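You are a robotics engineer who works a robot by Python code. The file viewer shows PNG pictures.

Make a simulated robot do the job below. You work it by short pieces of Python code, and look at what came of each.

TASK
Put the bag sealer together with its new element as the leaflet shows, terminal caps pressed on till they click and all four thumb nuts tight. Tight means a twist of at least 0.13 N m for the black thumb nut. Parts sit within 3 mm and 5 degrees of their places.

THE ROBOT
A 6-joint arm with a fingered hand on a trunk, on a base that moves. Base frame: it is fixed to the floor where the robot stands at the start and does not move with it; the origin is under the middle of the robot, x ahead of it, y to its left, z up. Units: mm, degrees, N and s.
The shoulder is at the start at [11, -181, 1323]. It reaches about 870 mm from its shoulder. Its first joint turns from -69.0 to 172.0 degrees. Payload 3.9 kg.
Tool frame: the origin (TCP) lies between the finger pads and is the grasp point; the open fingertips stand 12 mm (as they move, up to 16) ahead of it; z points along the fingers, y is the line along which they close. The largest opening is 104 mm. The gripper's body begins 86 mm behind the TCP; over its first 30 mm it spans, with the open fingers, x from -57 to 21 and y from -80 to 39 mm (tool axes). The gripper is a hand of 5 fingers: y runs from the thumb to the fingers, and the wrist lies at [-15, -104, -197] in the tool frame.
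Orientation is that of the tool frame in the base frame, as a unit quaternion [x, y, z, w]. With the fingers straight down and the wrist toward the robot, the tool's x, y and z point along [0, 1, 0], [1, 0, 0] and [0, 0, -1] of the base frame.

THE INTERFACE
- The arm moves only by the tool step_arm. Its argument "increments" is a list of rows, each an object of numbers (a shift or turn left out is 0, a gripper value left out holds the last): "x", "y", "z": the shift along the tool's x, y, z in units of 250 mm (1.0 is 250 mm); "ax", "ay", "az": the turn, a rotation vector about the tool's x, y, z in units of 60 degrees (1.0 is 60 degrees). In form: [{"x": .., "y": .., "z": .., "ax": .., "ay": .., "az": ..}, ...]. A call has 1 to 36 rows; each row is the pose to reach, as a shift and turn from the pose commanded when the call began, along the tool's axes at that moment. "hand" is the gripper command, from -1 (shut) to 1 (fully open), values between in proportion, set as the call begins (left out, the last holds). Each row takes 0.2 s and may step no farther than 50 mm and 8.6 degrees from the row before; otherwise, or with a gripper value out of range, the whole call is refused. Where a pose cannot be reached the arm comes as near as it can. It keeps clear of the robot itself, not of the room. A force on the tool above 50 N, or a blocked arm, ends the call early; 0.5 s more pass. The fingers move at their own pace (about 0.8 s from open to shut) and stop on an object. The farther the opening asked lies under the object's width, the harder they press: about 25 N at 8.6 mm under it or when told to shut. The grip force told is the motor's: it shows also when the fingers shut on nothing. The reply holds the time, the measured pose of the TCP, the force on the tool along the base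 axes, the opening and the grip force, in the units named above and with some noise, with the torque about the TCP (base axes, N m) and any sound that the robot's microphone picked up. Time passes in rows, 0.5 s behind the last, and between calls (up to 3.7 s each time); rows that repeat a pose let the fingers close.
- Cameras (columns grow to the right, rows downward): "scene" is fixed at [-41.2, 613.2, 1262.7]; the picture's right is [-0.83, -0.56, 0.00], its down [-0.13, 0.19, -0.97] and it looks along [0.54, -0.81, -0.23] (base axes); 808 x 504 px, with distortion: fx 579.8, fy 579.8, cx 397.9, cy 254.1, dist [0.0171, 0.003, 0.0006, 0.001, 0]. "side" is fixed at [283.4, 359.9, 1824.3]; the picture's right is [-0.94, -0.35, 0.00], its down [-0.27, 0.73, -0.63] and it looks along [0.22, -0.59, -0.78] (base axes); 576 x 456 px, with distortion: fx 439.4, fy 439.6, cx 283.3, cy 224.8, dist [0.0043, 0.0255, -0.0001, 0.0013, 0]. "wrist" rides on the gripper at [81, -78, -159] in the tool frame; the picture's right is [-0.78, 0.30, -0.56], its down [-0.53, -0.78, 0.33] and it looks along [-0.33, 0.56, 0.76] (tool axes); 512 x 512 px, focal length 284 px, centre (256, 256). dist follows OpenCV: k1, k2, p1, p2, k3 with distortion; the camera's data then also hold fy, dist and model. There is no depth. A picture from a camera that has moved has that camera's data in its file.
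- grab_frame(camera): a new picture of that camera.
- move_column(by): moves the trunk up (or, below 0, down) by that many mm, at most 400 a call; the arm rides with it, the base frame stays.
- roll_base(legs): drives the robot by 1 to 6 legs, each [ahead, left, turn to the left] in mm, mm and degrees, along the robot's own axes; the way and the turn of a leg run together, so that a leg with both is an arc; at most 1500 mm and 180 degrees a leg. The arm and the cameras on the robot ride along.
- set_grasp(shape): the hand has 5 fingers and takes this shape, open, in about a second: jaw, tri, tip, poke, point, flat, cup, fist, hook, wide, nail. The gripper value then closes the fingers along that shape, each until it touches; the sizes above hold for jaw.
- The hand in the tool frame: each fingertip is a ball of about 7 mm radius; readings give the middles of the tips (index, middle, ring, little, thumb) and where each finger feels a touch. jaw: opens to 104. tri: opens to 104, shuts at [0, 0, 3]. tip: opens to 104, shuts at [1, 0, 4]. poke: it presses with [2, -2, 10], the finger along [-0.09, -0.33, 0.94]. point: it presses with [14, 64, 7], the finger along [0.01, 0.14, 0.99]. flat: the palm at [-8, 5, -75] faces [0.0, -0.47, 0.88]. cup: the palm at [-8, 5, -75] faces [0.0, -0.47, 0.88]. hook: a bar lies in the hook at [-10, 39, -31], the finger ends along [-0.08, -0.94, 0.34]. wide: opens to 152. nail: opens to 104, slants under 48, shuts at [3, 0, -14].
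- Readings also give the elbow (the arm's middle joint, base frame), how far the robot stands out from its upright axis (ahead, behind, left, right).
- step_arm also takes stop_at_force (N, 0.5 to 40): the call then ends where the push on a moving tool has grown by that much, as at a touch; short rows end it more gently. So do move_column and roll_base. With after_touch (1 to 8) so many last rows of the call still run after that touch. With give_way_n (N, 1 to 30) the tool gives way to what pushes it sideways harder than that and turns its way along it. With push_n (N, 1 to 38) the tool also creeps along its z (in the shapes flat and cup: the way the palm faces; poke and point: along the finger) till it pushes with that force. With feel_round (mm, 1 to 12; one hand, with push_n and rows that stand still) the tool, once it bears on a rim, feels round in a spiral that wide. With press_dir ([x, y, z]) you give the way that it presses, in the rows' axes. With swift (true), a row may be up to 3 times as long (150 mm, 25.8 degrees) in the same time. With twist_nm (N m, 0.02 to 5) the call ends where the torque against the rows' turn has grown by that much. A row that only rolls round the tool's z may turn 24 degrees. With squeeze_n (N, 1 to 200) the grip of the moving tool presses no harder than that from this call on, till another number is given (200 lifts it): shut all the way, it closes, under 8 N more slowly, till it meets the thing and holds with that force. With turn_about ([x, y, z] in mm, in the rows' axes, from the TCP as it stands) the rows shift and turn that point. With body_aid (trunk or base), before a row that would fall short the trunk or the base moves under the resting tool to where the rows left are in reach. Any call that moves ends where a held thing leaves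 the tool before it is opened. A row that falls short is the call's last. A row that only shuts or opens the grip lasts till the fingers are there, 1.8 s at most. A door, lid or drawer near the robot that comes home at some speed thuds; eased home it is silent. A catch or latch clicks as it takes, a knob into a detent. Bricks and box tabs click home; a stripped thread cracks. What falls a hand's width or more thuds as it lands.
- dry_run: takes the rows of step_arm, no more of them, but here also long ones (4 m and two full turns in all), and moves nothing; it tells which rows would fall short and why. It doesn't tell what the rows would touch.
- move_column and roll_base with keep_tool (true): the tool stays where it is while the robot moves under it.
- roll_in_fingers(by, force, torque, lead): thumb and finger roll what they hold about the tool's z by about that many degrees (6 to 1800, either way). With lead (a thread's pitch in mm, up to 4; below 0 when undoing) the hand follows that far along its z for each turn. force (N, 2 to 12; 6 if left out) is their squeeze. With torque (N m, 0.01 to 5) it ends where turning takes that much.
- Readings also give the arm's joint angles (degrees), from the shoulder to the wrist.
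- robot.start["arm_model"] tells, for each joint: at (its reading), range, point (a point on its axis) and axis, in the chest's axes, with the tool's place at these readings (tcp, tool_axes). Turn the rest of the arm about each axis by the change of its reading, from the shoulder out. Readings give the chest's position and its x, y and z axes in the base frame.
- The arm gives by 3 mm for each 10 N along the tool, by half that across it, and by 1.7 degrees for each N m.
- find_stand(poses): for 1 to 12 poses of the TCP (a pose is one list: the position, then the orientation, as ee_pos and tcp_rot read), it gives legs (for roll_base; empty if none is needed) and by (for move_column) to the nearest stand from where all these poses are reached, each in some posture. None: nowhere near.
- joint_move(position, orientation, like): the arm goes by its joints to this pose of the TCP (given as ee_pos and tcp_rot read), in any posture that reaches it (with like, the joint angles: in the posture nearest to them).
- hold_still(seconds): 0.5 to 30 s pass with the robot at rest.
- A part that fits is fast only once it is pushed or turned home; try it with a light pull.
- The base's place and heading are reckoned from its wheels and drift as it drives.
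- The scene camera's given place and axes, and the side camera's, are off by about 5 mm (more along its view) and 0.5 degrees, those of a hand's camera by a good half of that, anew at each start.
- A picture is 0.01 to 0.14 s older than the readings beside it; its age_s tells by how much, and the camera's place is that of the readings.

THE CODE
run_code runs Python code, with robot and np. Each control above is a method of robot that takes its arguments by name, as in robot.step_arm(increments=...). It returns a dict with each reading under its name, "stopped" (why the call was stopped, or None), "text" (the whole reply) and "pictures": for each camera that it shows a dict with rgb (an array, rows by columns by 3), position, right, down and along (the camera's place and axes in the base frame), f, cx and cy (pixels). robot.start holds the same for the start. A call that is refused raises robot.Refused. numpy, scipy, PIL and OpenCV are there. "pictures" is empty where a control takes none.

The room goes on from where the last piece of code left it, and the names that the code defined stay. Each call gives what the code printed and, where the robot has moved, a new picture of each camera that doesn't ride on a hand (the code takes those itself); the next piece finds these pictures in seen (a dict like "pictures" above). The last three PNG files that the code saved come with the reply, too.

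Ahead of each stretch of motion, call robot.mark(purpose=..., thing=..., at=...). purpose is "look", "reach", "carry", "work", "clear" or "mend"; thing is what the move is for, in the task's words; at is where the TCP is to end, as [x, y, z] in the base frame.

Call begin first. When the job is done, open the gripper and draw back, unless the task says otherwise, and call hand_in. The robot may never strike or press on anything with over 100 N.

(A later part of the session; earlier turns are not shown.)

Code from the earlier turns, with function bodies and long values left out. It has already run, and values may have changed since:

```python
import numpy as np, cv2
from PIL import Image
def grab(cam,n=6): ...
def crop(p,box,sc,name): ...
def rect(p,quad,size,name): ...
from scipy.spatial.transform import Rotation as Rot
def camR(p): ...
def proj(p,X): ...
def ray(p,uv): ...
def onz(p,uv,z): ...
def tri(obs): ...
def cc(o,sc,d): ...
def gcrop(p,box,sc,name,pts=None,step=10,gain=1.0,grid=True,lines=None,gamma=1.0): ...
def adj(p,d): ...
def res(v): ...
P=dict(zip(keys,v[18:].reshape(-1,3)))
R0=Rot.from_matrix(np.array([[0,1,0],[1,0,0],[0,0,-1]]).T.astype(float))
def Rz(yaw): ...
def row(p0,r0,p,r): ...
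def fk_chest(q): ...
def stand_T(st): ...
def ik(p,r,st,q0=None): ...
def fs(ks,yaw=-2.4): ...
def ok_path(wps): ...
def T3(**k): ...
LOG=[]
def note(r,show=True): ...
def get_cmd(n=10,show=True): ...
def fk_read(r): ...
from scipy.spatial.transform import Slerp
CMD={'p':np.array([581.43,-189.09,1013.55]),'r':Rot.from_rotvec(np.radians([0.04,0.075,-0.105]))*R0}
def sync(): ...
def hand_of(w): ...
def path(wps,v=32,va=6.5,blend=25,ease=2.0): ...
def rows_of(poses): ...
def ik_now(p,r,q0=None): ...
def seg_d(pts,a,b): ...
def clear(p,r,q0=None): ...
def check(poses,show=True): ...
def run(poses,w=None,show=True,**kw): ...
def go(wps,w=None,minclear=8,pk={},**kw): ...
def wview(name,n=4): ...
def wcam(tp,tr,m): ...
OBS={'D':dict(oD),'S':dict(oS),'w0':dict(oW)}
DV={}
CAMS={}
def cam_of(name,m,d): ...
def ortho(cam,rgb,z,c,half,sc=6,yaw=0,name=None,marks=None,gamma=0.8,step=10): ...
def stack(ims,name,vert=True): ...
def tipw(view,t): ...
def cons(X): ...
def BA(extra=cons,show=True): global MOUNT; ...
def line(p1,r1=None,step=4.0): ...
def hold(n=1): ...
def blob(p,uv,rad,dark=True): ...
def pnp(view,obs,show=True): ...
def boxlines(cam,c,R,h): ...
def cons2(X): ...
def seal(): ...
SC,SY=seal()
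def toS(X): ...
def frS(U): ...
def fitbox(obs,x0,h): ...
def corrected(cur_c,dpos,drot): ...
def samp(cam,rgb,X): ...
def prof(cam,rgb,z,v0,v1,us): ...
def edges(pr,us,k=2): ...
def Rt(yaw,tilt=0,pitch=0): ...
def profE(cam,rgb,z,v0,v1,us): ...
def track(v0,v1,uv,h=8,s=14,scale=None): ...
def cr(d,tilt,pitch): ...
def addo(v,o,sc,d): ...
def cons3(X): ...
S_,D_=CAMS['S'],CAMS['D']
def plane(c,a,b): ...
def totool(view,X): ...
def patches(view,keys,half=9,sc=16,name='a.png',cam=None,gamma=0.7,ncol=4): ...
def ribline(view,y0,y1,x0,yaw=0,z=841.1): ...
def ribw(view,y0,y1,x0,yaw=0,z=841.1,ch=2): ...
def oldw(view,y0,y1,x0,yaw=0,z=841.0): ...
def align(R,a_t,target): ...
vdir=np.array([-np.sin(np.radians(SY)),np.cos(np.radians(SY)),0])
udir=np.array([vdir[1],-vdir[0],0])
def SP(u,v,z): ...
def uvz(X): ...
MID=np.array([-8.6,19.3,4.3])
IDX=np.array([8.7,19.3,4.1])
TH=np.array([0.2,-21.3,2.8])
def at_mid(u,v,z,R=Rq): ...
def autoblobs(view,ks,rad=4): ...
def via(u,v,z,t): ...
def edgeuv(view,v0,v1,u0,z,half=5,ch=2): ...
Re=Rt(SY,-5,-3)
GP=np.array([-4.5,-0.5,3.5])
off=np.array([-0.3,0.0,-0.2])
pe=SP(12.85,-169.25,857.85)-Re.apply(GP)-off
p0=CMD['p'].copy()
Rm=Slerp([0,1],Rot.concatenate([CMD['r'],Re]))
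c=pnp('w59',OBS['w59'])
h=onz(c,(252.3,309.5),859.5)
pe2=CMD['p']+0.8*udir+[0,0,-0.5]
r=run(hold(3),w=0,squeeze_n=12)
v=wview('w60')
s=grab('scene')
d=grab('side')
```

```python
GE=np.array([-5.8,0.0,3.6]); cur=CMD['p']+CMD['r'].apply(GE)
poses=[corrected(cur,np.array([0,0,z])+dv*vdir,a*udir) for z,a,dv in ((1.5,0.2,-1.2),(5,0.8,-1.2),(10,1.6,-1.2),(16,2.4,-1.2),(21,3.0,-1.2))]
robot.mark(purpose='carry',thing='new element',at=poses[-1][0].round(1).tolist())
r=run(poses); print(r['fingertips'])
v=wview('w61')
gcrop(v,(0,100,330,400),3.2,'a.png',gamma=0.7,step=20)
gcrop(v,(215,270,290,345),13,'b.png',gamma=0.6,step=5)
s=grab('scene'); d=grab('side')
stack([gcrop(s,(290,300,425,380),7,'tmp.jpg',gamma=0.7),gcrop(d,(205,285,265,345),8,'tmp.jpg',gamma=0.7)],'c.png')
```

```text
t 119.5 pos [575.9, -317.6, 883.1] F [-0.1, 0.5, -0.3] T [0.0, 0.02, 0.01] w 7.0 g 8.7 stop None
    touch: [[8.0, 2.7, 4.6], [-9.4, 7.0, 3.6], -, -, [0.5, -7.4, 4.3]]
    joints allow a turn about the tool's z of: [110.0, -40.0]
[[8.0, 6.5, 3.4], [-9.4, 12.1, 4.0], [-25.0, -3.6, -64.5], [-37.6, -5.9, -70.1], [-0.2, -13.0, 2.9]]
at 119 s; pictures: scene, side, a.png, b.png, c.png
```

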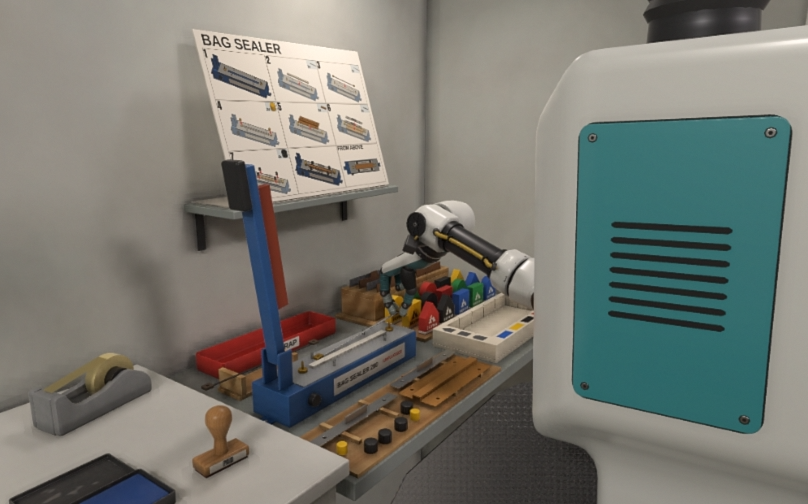

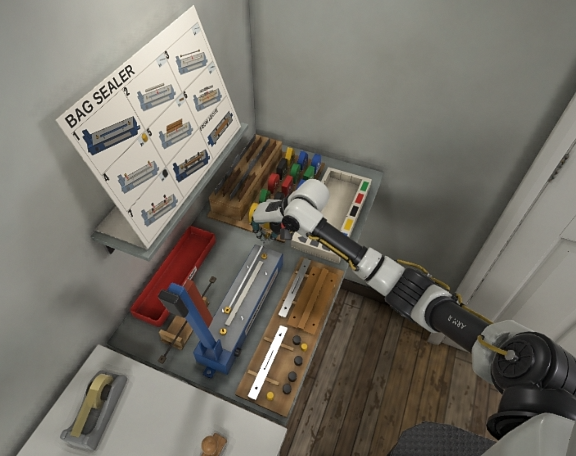

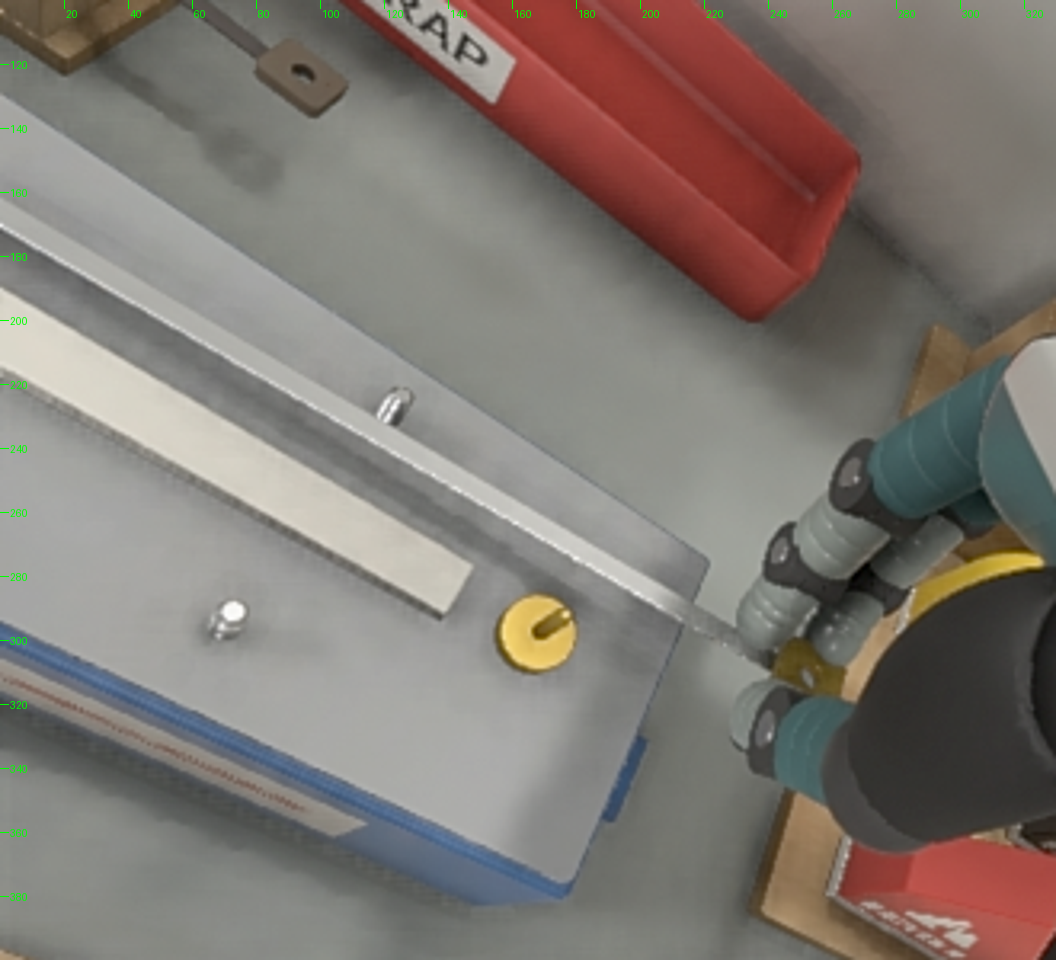

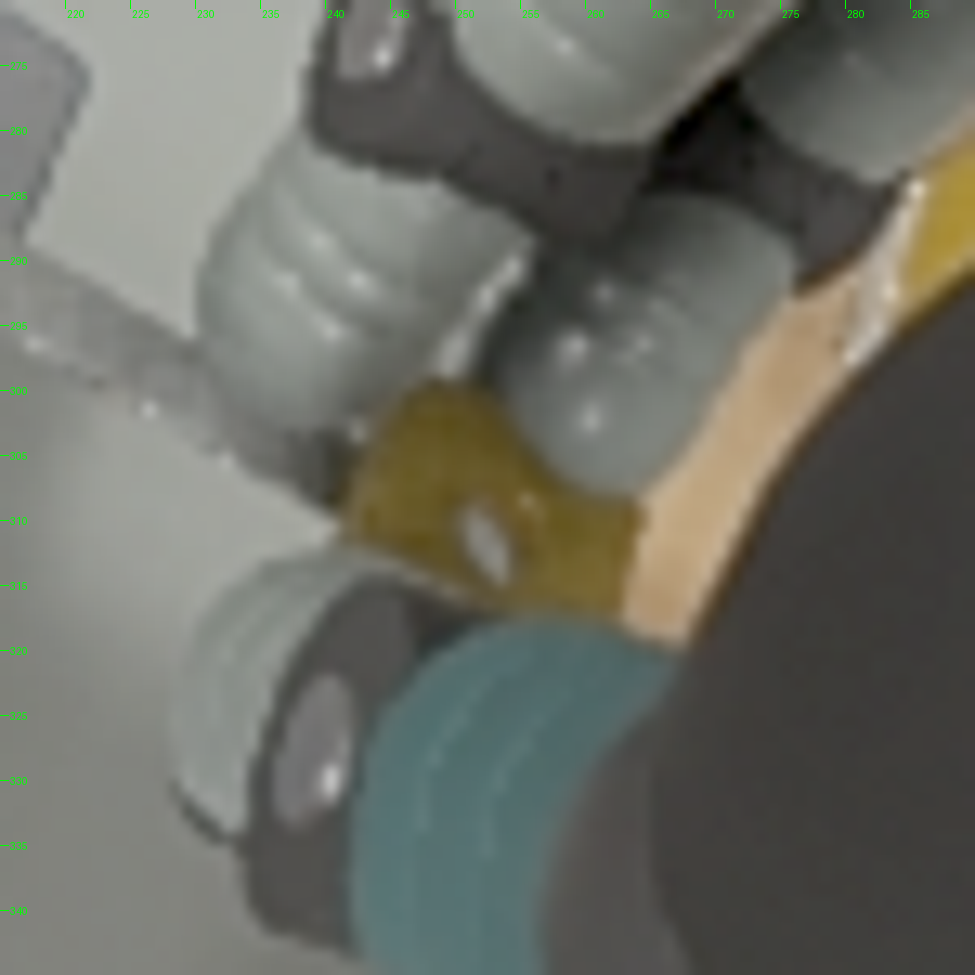

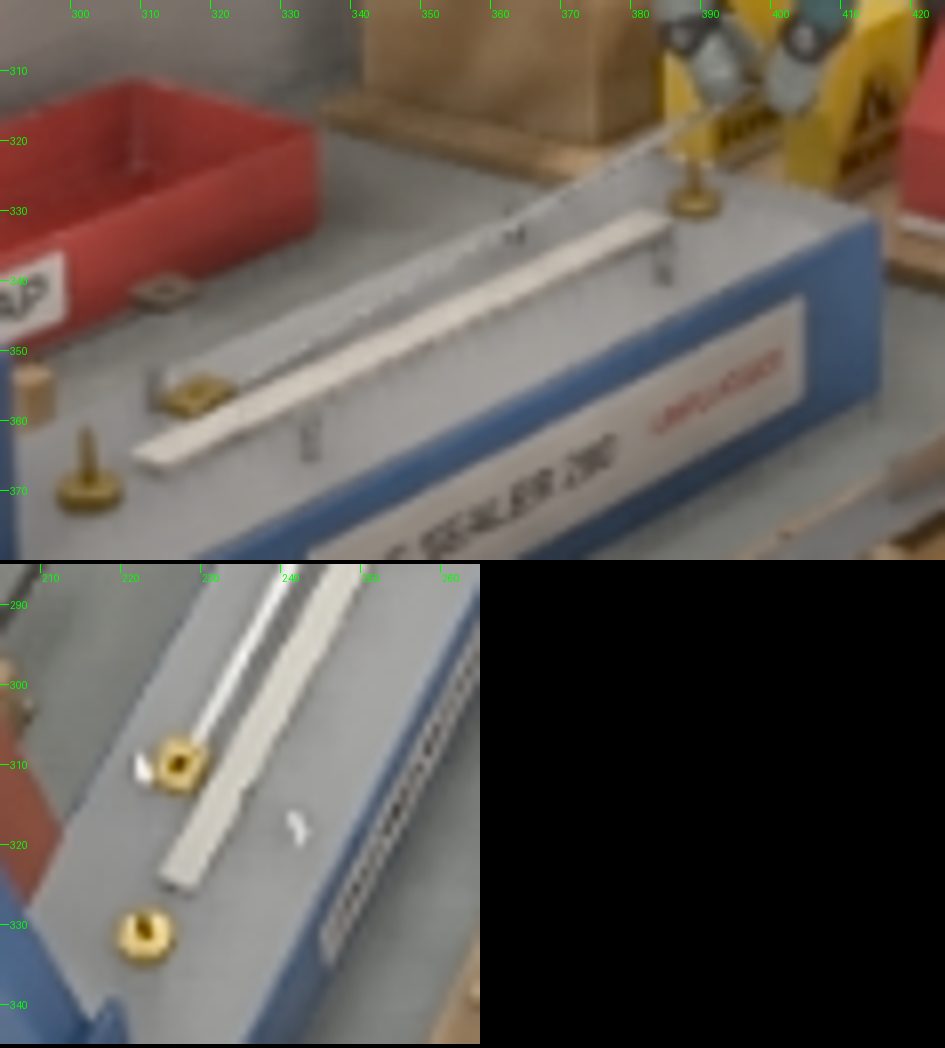

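```python
w=wview('w62'); sc=grab('scene'); sd=grab('side')
Image.fromarray(w['rgb']).resize((1024,1024),Image.BICUBIC).save('a.png')
gcrop(sc,(280,270,440,390),7,'b.png',gamma=0.8)
gcrop(sd,(190,230,330,370),7,'c.png',gamma=0.8)
```

```text
at 119 s; pictures: a.png, b.png, c.png
```

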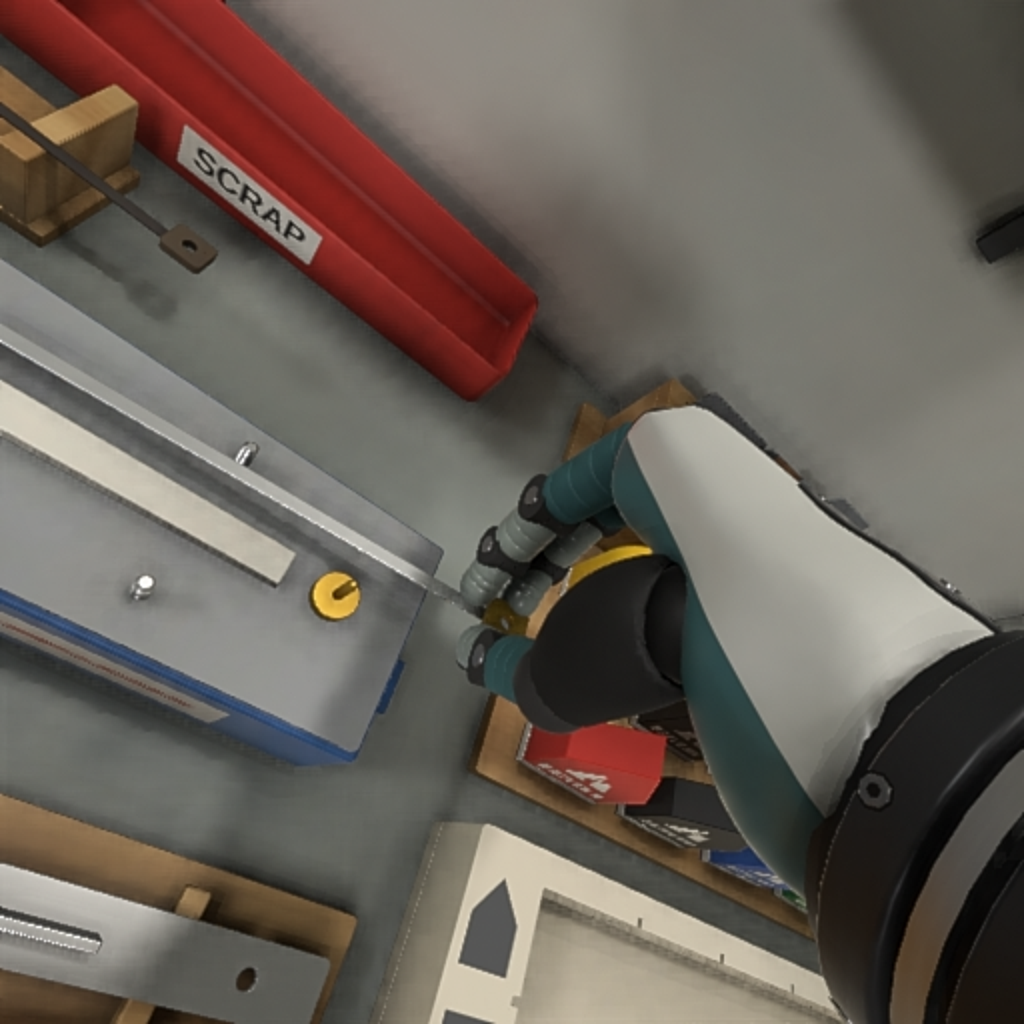

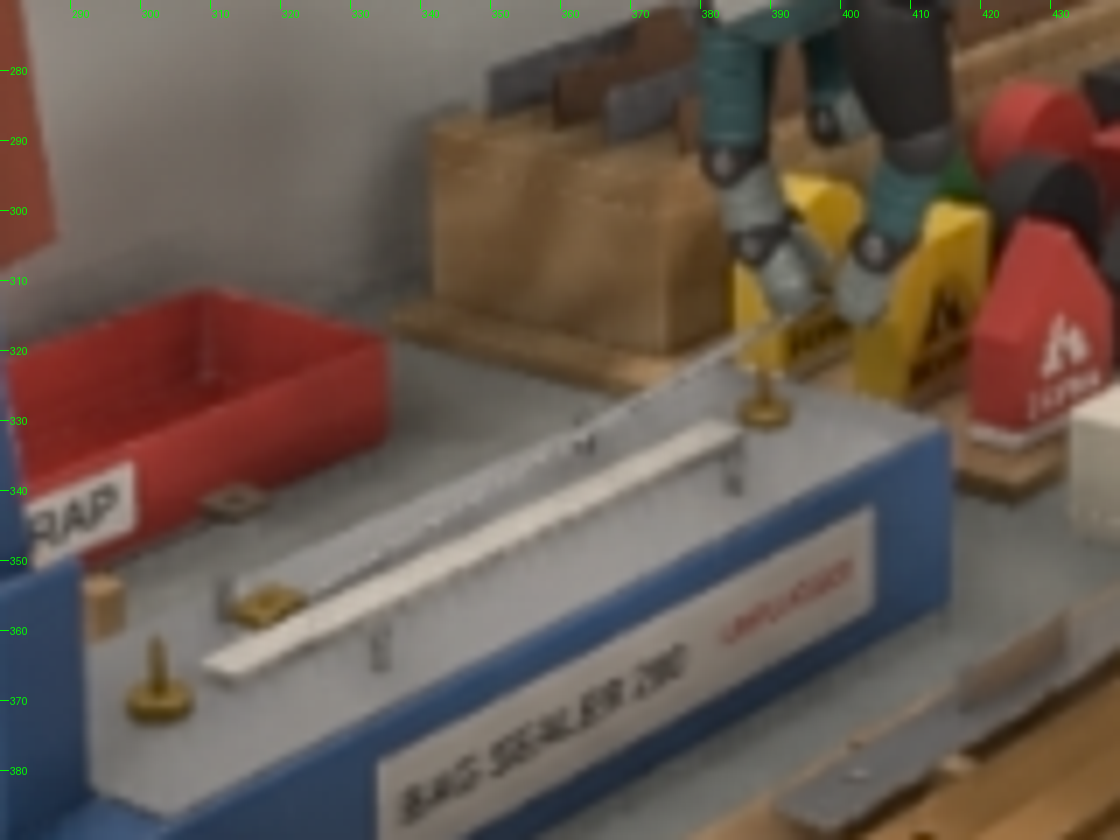

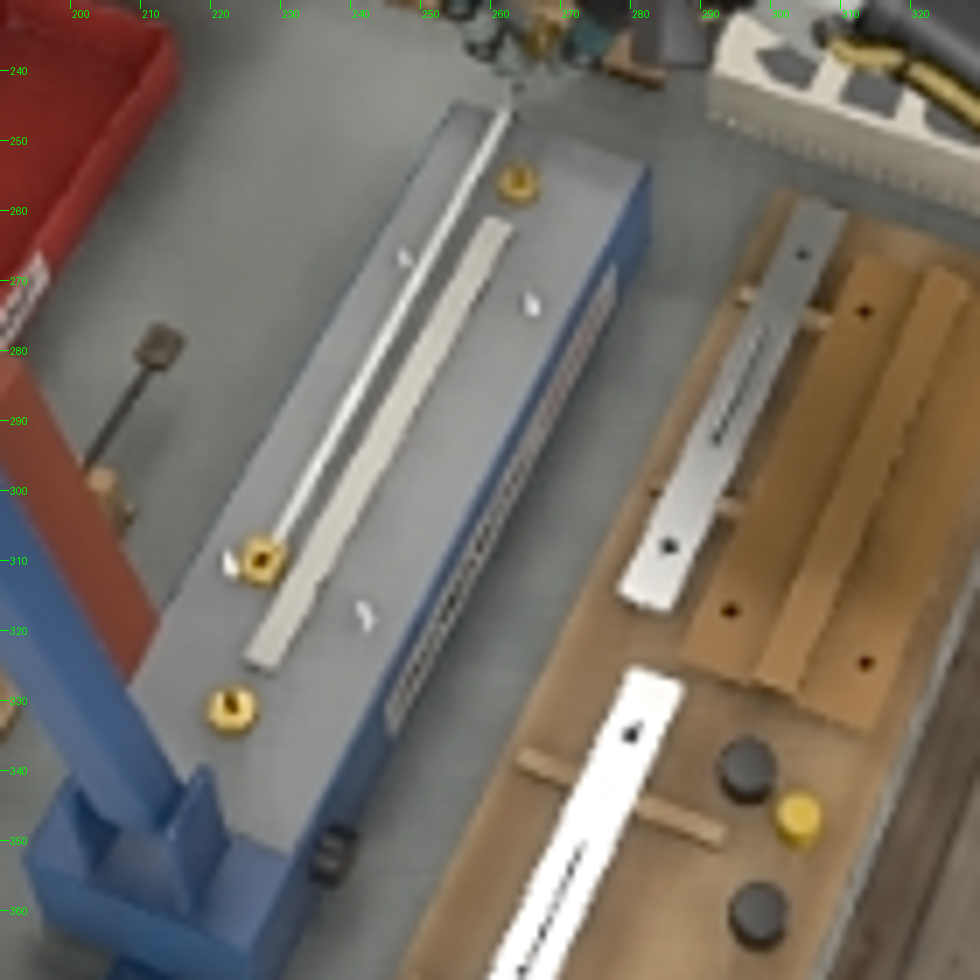

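```python
for L in LOG[-6:]:
    print({k:(v if k!='cmd' else (v[0].round(1), (v[1]*R0.inv()).as_euler('ZXY',degrees=True).round(1))) for k,v in L.items() if k not in ('pictures','text')} if 'text' not in L else L['text'][:1500])
    if 'cmd' in L: print(L['cmd'][0].round(1),(L['cmd'][1]*R0.inv()).as_euler('ZXY',degrees=True).round(1))
    print('--')
```

```text
time_s: 113.2
ee_pos: [572.9, -325.7, 862.5]
tcp_rot: [0.721, 0.693, 0.019, 0.017]
wrist_force: [0.3, 0.9, -0.8]
torque: [-0.03, -0.02, -0.11]
width: 7.1
gripper_force: 11.7
shape: tri
fingertips: [[9.1, 13.0, 4.6], [-9.5, 7.0, 2.6], [-25.5, -4.0, -66.8], [-37.0, -5.0, -70.4], [0.1, -8.7, 1.5]]
touch: [[8.9, 9.1, 4.0], [-3.6, 8.7, 2.6], -, -, [0.7, -4.5, 3.0]]
joint angles: [34.0, 39.3, 0.0, 68.6, 41.9, -64.8, -12.4]
elbow: [182.3, -187.7, 1017.5]
joints allow a turn about the tool's z of: [110.0, -30.0]
trunk travel left (down, up): [-326.0, 132.0]
robot x, y, heading: [0.3, 205.1, -0.1]
stands out: [619.0, 284.0, 284.0, 595.0]
chest position: [-13.9, 200.6, 1221.2]
chest axes: [[0.9988, -0.0011, -0.0486], [0.0013, 1.0, 0.0038], [0.0486, -0.0039, 0.9988]]
[ 573.1 -327.   862.2] [-2.2  0.  -3. ]
--
time_s: 114.7
ee_pos: [572.7, -325.6, 862.8]
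tcp_rot: [0.72, 0.693, 0.018, 0.017]
wrist_force: [0.6, 0.6, 1.5]
mean force: [0.2, -0.09, 0.05]
torque: [0.02, -0.01, -0.02]
width: 22.1
gripper_force: 0.1
shape: tri
fingertips: [[9.0, 18.6, 3.9], [-7.5, 18.6, 4.0], [-25.8, -7.6, -55.9], [-35.9, -8.2, -61.6], [-0.6, -19.4, 2.8]]
joint angles: [34.1, 39.3, 0.0, 68.5, 42.1, -64.8, -12.7]
elbow: [182.3, -187.7, 1017.5]
joints allow a turn about the tool's z of: [110.0, -30.0]
trunk travel left (down, up): [-326.0, 132.0]
robot x, y, heading: [0.3, 205.1, -0.1]
stands out: [627.0, 284.0, 284.0, 595.0]
chest position: [-14.1, 200.6, 1221.2]
chest axes: [[0.9988, -0.0011, -0.0484], [0.0012, 1.0, 0.0038], [0.0484, -0.0039, 0.9988]]
[ 573.1 -327.   862.2] [-2.2  0.  -3. ]
--
time_s: 116.0
ee_pos: [573.6, -315.4, 861.8]
tcp_rot: [0.722, 0.691, -0.013, 0.047]
wrist_force: [0.0, 0.1, 0.4]
torque: [0.01, 0.01, 0.01]
width: 22.0
gripper_force: 0.1
shape: tri
fingertips: [[9.0, 18.6, 3.9], [-7.5, 18.6, 4.0], [-25.0, -7.3, -55.0], [-35.9, -8.2, -61.6], [-0.6, -19.4, 2.8]]
joint angles: [32.0, 36.7, 0.0, 72.9, 34.2, -65.0, -9.9]
elbow: [178.6, -174.8, 1008.1]
joints allow a turn about the tool's z of: [110.0, -40.0]
trunk travel left (down, up): [-326.0, 132.0]
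robot x, y, heading: [0.3, 205.1, -0.1]
stands out: [629.0, 284.0, 284.0, 576.0]
chest position: [-14.2, 200.7, 1221.2]
chest axes: [[0.9988, -0.0011, -0.0484], [0.0013, 1.0, 0.0037], [0.0484, -0.0038, 0.9988]]
[ 574.6 -315.9  861.2] [-2.5 -5.  -3. ]
--
time_s: 116.5
ee_pos: [575.4, -316.1, 860.9]
tcp_rot: [0.722, 0.691, -0.013, 0.047]
wrist_force: [0.2, -0.7, 1.1]
torque: [0.0, -0.02, -0.01]
width: 22.0
gripper_force: 0.0
shape: tri
fingertips: [[9.0, 18.6, 3.9], [-7.5, 18.6, 4.0], [-25.0, -7.3, -55.0], [-35.9, -8.2, -61.6], [-0.6, -19.4, 2.8]]
touch: [[14.5, 17.7, 6.5], -, -, -, -]
joint angles: [32.3, 36.5, 0.0, 72.3, 34.0, -64.8, -10.1]
elbow: [180.8, -176.2, 1002.6]
joints allow a turn about the tool's z of: [110.0, -40.0]
trunk travel left (down, up): [-326.0, 132.0]
robot x, y, heading: [0.3, 205.1, -0.1]
stands out: [630.0, 284.0, 284.0, 576.0]
chest position: [-14.2, 200.7, 1221.2]
chest axes: [[0.9988, -0.0011, -0.0484], [0.0013, 1.0, 0.0037], [0.0484, -0.0038, 0.9988]]
[ 575.4 -315.9  860.7] [-2.5 -5.  -3. ]
--
time_s: 118.1
ee_pos: [575.3, -315.9, 860.6]
tcp_rot: [0.722, 0.691, -0.013, 0.047]
wrist_force: [-0.1, -1.8, -0.2]
mean force: [0.18, -1.03, 0.47]
torque: [-0.03, 0.0, -0.01]
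width: 7.0
gripper_force: 8.2
shape: tri
fingertips: [[7.9, 8.2, 3.6], [-8.7, 11.8, 3.8], [-25.5, -7.1, -58.6], [-36.4, -8.4, -65.0], [-1.1, -12.0, 3.1]]
touch: [[8.1, 4.1, 4.6], [-8.6, 7.0, 4.0], -, -, [0.4, -6.9, 3.2]]
joint angles: [32.2, 36.5, 0.0, 72.4, 34.0, -64.8, -10.1]
elbow: [180.8, -176.2, 1002.6]
joints allow a turn about the tool's z of: [110.0, -40.0]
trunk travel left (down, up): [-326.0, 132.0]
robot x, y, heading: [0.3, 205.1, -0.1]
stands out: [625.0, 284.0, 284.0, 576.0]
chest position: [-14.1, 200.6, 1221.2]
chest axes: [[0.9988, -0.0011, -0.0484], [0.0012, 1.0, 0.0038], [0.0484, -0.0039, 0.9988]]
[ 575.4 -315.9  860.7] [-2.5 -5.  -3. ]
--
time_s: 119.5
ee_pos: [575.9, -317.6, 883.1]
tcp_rot: [0.722, 0.692, 0.005, 0.03]
wrist_force: [-0.1, 0.5, -0.3]
torque: [0.0, 0.02, 0.01]
width: 7.0
gripper_force: 8.7
shape: tri
fingertips: [[8.0, 6.5, 3.4], [-9.4, 12.1, 4.0], [-25.0, -3.6, -64.5], [-37.6, -5.9, -70.1], [-0.2, -13.0, 2.9]]
touch: [[8.0, 2.7, 4.6], [-9.4, 7.0, 3.6], -, -, [0.5, -7.4, 4.3]]
joint angles: [34.0, 38.6, 0.0, 73.0, 38.1, -67.8, -9.6]
elbow: [182.9, -183.4, 1016.6]
joints allow a turn about the tool's z of: [110.0, -40.0]
trunk travel left (down, up): [-326.0, 132.0]
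robot x, y, heading: [0.3, 205.2, -0.1]
stands out: [625.0, 284.0, 284.0, 582.0]
chest position: [-14.2, 200.7, 1221.2]
chest axes: [[0.9988, -0.0011, -0.0484], [0.0012, 1.0, 0.0037], [0.0484, -0.0038, 0.9988]]
[ 575.4 -317.3  882. ] [-2.5 -2.  -3. ]
--
at 119 s; pictures: none, as the robot has not moved
```

```python
print({k:uvz(P[k]).round(1).tolist() for k in ['tA','tAtop','tB','tBtop','sNB','sNF','sFB','sFF','spFB','spFF','b1F','oFh']})
print([ (k,list(OBS[k])) for k in list(OBS)[-4:]]); print({k:DV[k].round(2) for k in list(DV)[-4:]})
DV['w62']=DV[list(DV)[-1]].copy()
org=patches('w62',['tB','tBtop','sFB','sFF','spFB','spFF','b1F','oFh'],half=14,sc=10)
print(org)
```

```text
{'tA': [-0.1, 118.0, 861.1], 'tAtop': [-0.2, 118.0, 874.3], 'tB': [-0.1, -118.0, 860.8], 'tBtop': [-0.1, -118.0, 874.5], 'sNB': [26.0, 70.0, 866.0], 'sNF': [-25.9, 69.9, 866.1], 'sFB': [25.9, -70.0, 866.1], 'sFF': [-26.1, -70.0, 866.1], 'spFB': [5.4, -99.8, 860.6], 'spFF': [-6.2, -100.3, 860.6], 'b1F': [-102.9, -159.2, 816.3], 'oFh': [100.0, -9.3, 843.9]}
[('w54', ['sFB', 'sFF', 'tB', 'tBtop', 'spFB', 'b1F']), ('w55', ['sFB', 'sFF', 'tB', 'tBtop', 'spFB', 'b1F']), ('w58', ['sFB', 'sFF', 'tB', 'tBtop', 'spFB', 'b1F']), ('w59', ['sFB', 'sFF', 'tB', 'tBtop', 'spFB', 'b1F'])]
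{'w54': array([ 0.2 ,  1.08, -1.  , -0.07, -0.06,  0.17]), 'w55': array([-0.13,  0.47, -0.84, -0.08, -0.  ,  0.16]), 'w58': array([-1.2 ,  0.29,  0.7 , -0.01,  0.01,  0.16]), 'w59': array([-1.6 ,  0.2 ,  0.15, -0.01,  0.02,  0.01])}
{'tB': (155, 282), 'tBtop': (163, 276), 'sFB': (112, 208), 'sFF': (59, 276), 'spFB': (134, 261), 'spFF': (126, 276), 'b1F': (110, 474), 'oFh': (84, 109)}
at 119 s; pictures: a.png
```

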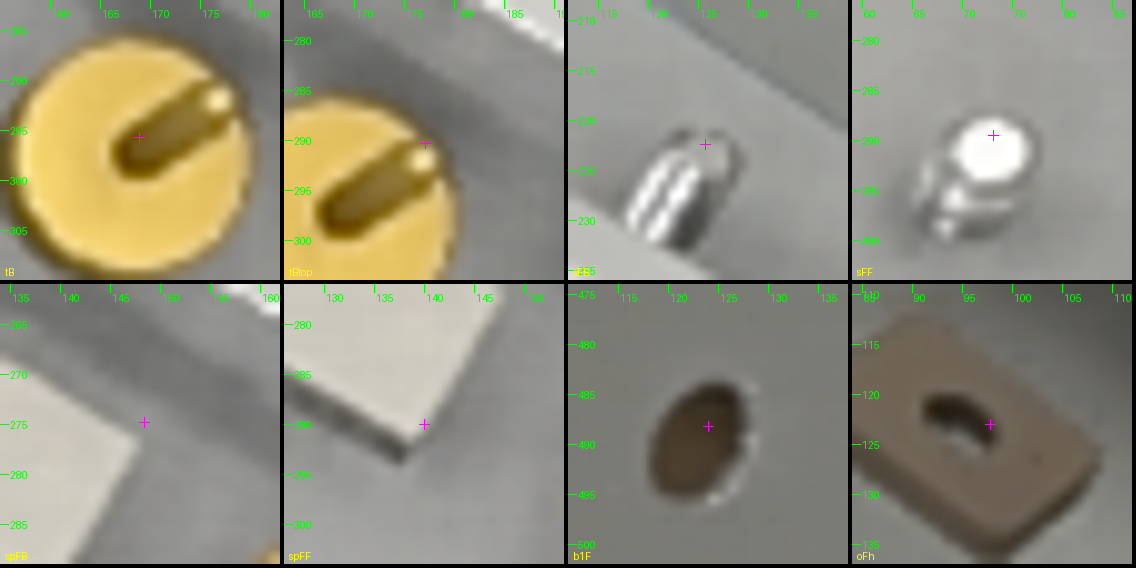

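```python
OBS['w62']=dict(tB=(168.4,297.2),tBtop=(176.3,291.5),sFB=(125.4,224.0),sFF=(72.9,291.0),spFB=(147.9,276.4),spFF=(138.7,291.6),b1F=(122.9,489.7))
c=pnp('w62',OBS['w62'])
gcrop(w,(205,275,285,335),14,'a.png',gamma=0.6,step=5)
gcrop(sc,(292,345,332,378),24,'b.png',gamma=0.8,step=5)
gcrop(sd,(210,298,246,340),24,'c.png',gamma=0.8,step=5)
for v0 in (-150,-130,-110,-90,-60,-40,-20):
    z=877.5-(v0+171.5)/236*21.3+0.8
    print(v0,z,edgeuv('w62',v0-8,v0+8,14,z,half=4.5))
```

```text
w62 [-0.72  0.42  0.88 -0.01  0.    0.14] {'tB': [-0.1, -0.1], 'tBtop': [0.1, 0.3], 'sFB': [-0.1, -0.0], 'sFF': [-0.4, 0.1], 'spFB': [0.0, -0.1], 'spFF': [0.7, -0.2], 'b1F': [0.1, 0.0]}
-150 876.359533898305 (np.float64(14.22), np.float64(-4.27))
-130 874.5544491525424 (np.float64(14.0), np.float64(5.05))
-110 872.7493644067796 (np.float64(14.27), np.float64(4.9))
-90 870.9442796610169 (np.float64(14.52), np.float64(4.93))
-60 868.2366525423728 (np.float64(12.88), np.float64(0.99))
-40 866.4315677966101 (np.float64(13.08), np.float64(0.97))
-20 864.6264830508474 (np.float64(13.31), np.float64(0.96))
at 119 s; pictures: a.png, b.png, c.png
```

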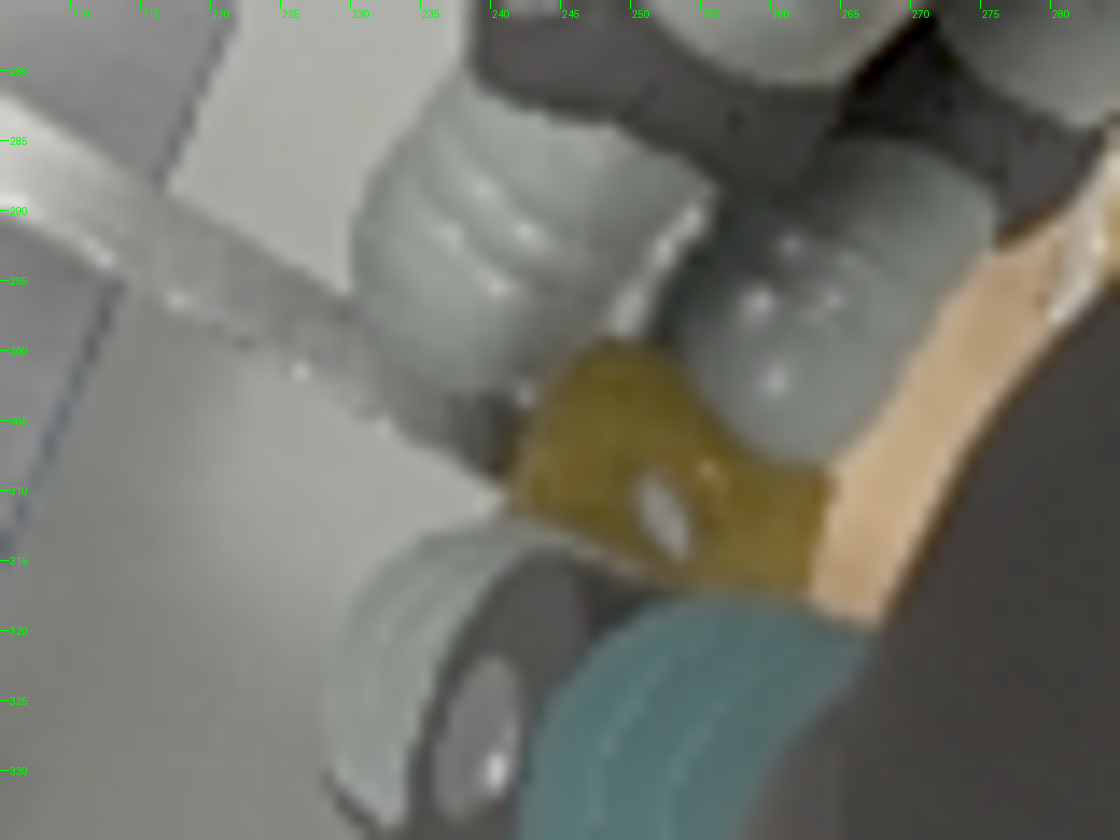

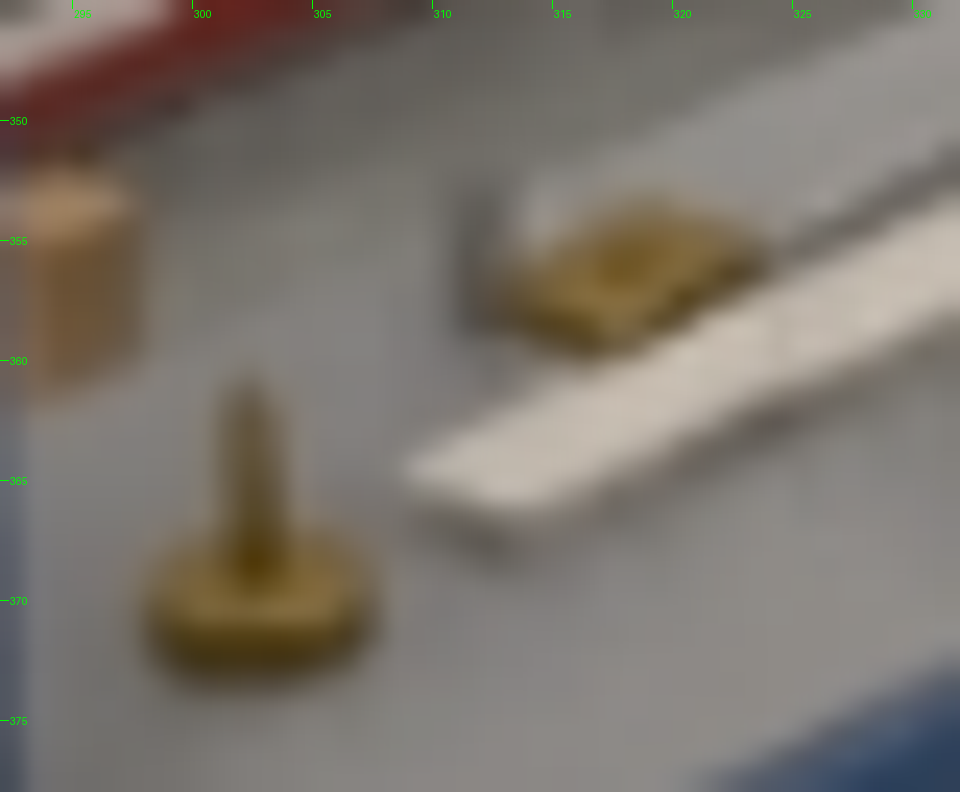

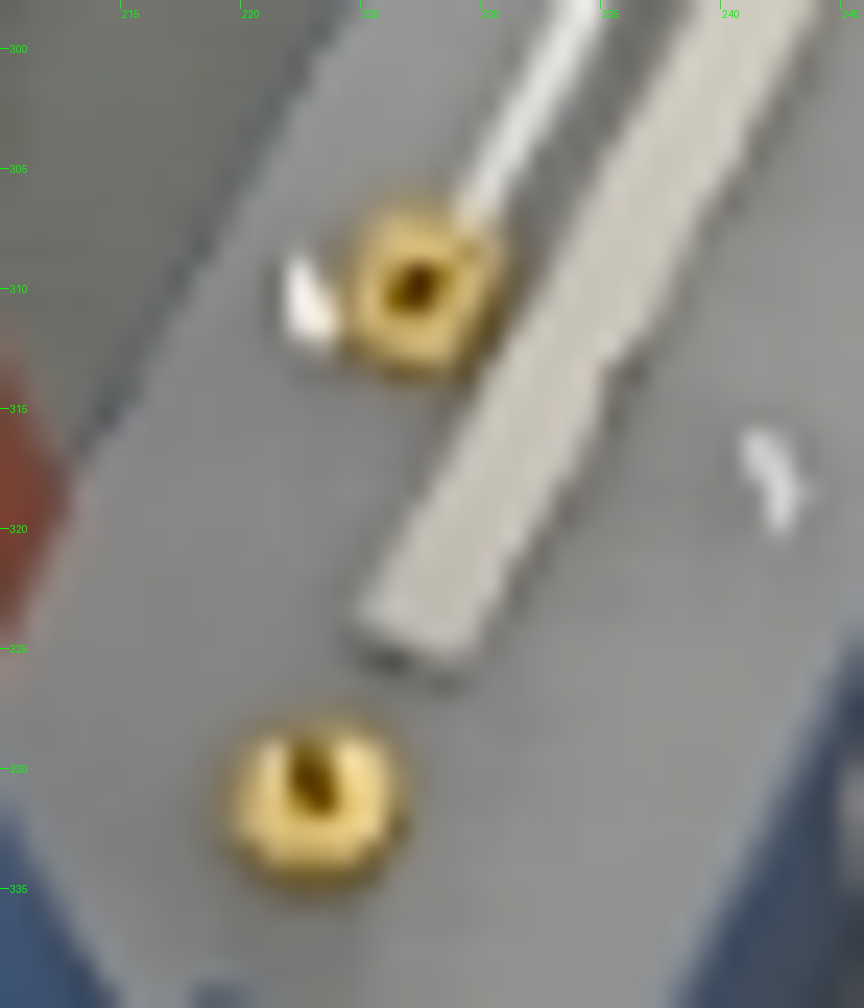

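```python
print(proj(S_,P['tA']),proj(S_,P['tAtop']),proj(D_,P['tA']),proj(D_,P['tAtop']),proj(S_,P['sNB']),proj(D_,P['sNB']))
X,e=tri([(S_,(318.0,356.1)),(D_,(227.4,310.0))]); print('near',uvz(X),e)
X,e=tri([(S_,(302.6,369.3)),(D_,(223.3,331.2))]); print('discA',uvz(X),e)
c=CAMS['w62']
for z in (876,877,878,879,880,881):
    X=onz(c,(252.3,311.7),z); print(z,uvz(X).round(2),totool('w62',X).round(2))
print(uvz(tipw('w62',[0,0,0])))
```

```text
[[302.67 369.02]] [[302.41 361.54]] [[223.18 331.2 ]] [[222.63 328.69]] [[311.78 353.13]] [[222.67 309.6 ]]
near [ 16.68  64.31 860.98] [[0.1, -0.0], [-0.1, 0.0]]
discA [ -0.09 117.81 860.61] [[0.1, -0.0], [-0.1, 0.0]]
876 [  15.87 -173.79  876.  ] [-8.12  1.95  7.26]
877 [  15.32 -173.22  877.  ] [-7.59  1.45  6.22]
878 [  14.77 -172.65  878.  ] [-7.05  0.95  5.17]
879 [  14.21 -172.08  879.  ] [-6.51  0.45  4.12]
880 [  13.66 -171.51  880.  ] [-5.97 -0.04  3.08]
881 [  13.11 -170.94  881.  ] [-5.44 -0.54  2.03]
[  13.53 -165.43  882.86]
at 119 s; pictures: none, as the robot has not moved
```

```python
def Rel(yaw,slope,roll=0): return Rot.from_euler('ZXY',[SY+yaw,slope,roll],degrees=True)
print(SY)
ATT={}
def attach(Hb,yaw,slope,roll=0):
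    ATT['t']=CMD['r'].inv().apply(Hb-CMD['p']); ATT['R']=Rel(yaw,slope,roll).inv()*CMD['r']
def elpose(Hb,yaw,slope,roll=0):
    r=Rel(yaw,slope,roll)*ATT['R']; return Hb-r.apply(ATT['t']),r
def onstud(L,yaw,z,roll=2):
    a=np.radians(yaw); Hb=SP(26+L*np.sin(a),-70-L*np.cos(a),z)
    sl=np.degrees(np.arctan2(866.1-z,L-2.5 if z<866.1 else L+2.5))
    return elpose(Hb,yaw,sl,roll)
attach(SP(13.7,-171.5,878.3)-np.array([-0.3,0.2,0.6]),-0.73,-5.15)
print(ATT['t'])
a=np.radians(4.45)
W1=elpose(SP(26+101*np.sin(a),-70-101*np.cos(a),878.0),4.45,-5.1,0)
W2=onstud(99,4.6,865.0,1); W3=onstud(85,6.5,864.2); W4=onstud(59,7.87,863.3)
ps=path([W1,W2,W3,W4],v=6,va=1.5,blend=3)
print(len(ps)); check(ps)
for p,r in ps: print(uvz(p).round(1),(r*R0.inv()).as_euler('ZXY',degrees=True).round(1))
```

```text
-2.5114353110240137
[-5.72 -0.49  4.46]
17
17 rows {'lever': ('cam', 210), 'shelf': ('hand', 125)} q [ 43.  35.   0.  61.  46. -71. -21.] elbow [ 221. -166. 1030.] every row is in reach
[  16.3 -165.7  882. ] [-2. -2. -3.]
[  20.3 -165.5  882.1] [-0.9 -2.  -3. ]
[  25.5 -165.2  882.2] [ 0.5 -2.  -3. ]
[  30.8 -165.   882.2] [ 1.9 -2.  -3. ]
[  33.6 -164.6  880.9] [ 2.7 -1.3 -2.9]
[  33.6 -164.3  877.9] [ 2.7  0.1 -2.7]
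[  33.7 -163.9  874.9] [ 2.7  1.5 -2.4]
[  33.7 -163.5  871.9] [ 2.8  2.9 -2.2]
[  34.  -161.4  869.8] [ 3.   3.9 -1.9]
[  34.6 -156.   869.5] [ 3.7  4.2 -1.6]
[  35.2 -150.4  869.2] [ 4.4  4.4 -1.2]
[  35.1 -144.8  869. ] [ 4.8  4.7 -1.1]
[  34.7 -139.2  868.8] [ 5.1  5.1 -1.1]
[  34.4 -133.6  868.6] [ 5.4  5.4 -1.1]
[  34.  -128.   868.5] [ 5.7  5.7 -1.1]
[  33.8 -124.5  868.4] [ 5.9  5.9 -1.1]
[  33.7 -123.2  868.4] [ 6.   6.  -1.1]
at 119 s; pictures: scene, side
```

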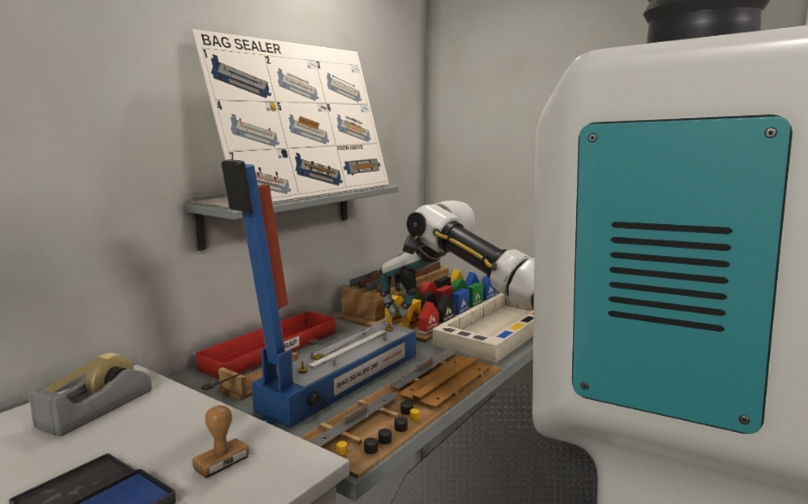

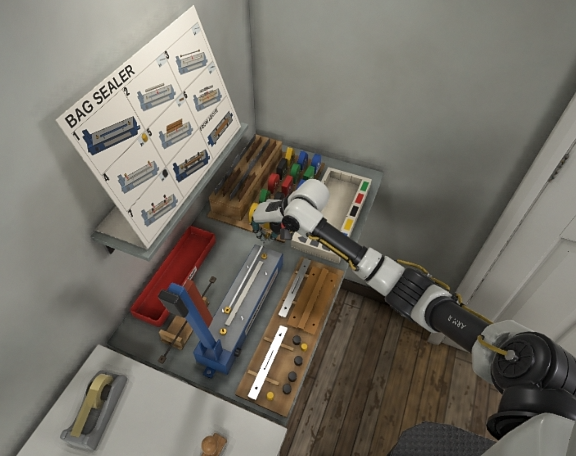

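```python
robot.mark(purpose='carry',thing='new element',at=W4[0].tolist())
ps=path([W1,W2],v=5,va=1.3,blend=2.5)
r=run(ps)
print(r['fingertips'] if 'fingertips' in r else '')
w=wview('w63'); sc=grab('scene'); sd=grab('side')
gcrop(w,(0,130,320,380),3.4,'a.png',gamma=0.7,step=20)
gcrop(sc,(285,300,415,380),8,'b.png',gamma=0.8)
gcrop(sd,(205,235,285,340),9,'c.png',gamma=0.8)
```

```text
t 121.8 pos [595.2, -315.9, 869.9] F [0.6, -0.7, 0.1] T [0.0, 0.05, -0.01] w 6.4 g 8.8 stop None
    touch: [[7.6, 2.7, 5.2], [-7.8, 5.9, 3.4], -, -, [0.2, -8.1, 4.2]]
    joints allow a turn about the tool's z of: [100.0, -20.0]
[[7.6, 6.4, 4.0], [-8.5, 10.9, 3.8], [-24.7, -3.7, -65.8], [-37.6, -5.9, -70.1], [-0.2, -13.0, 2.9]]
at 122 s; pictures: scene, side, a.png, b.png, c.png
```

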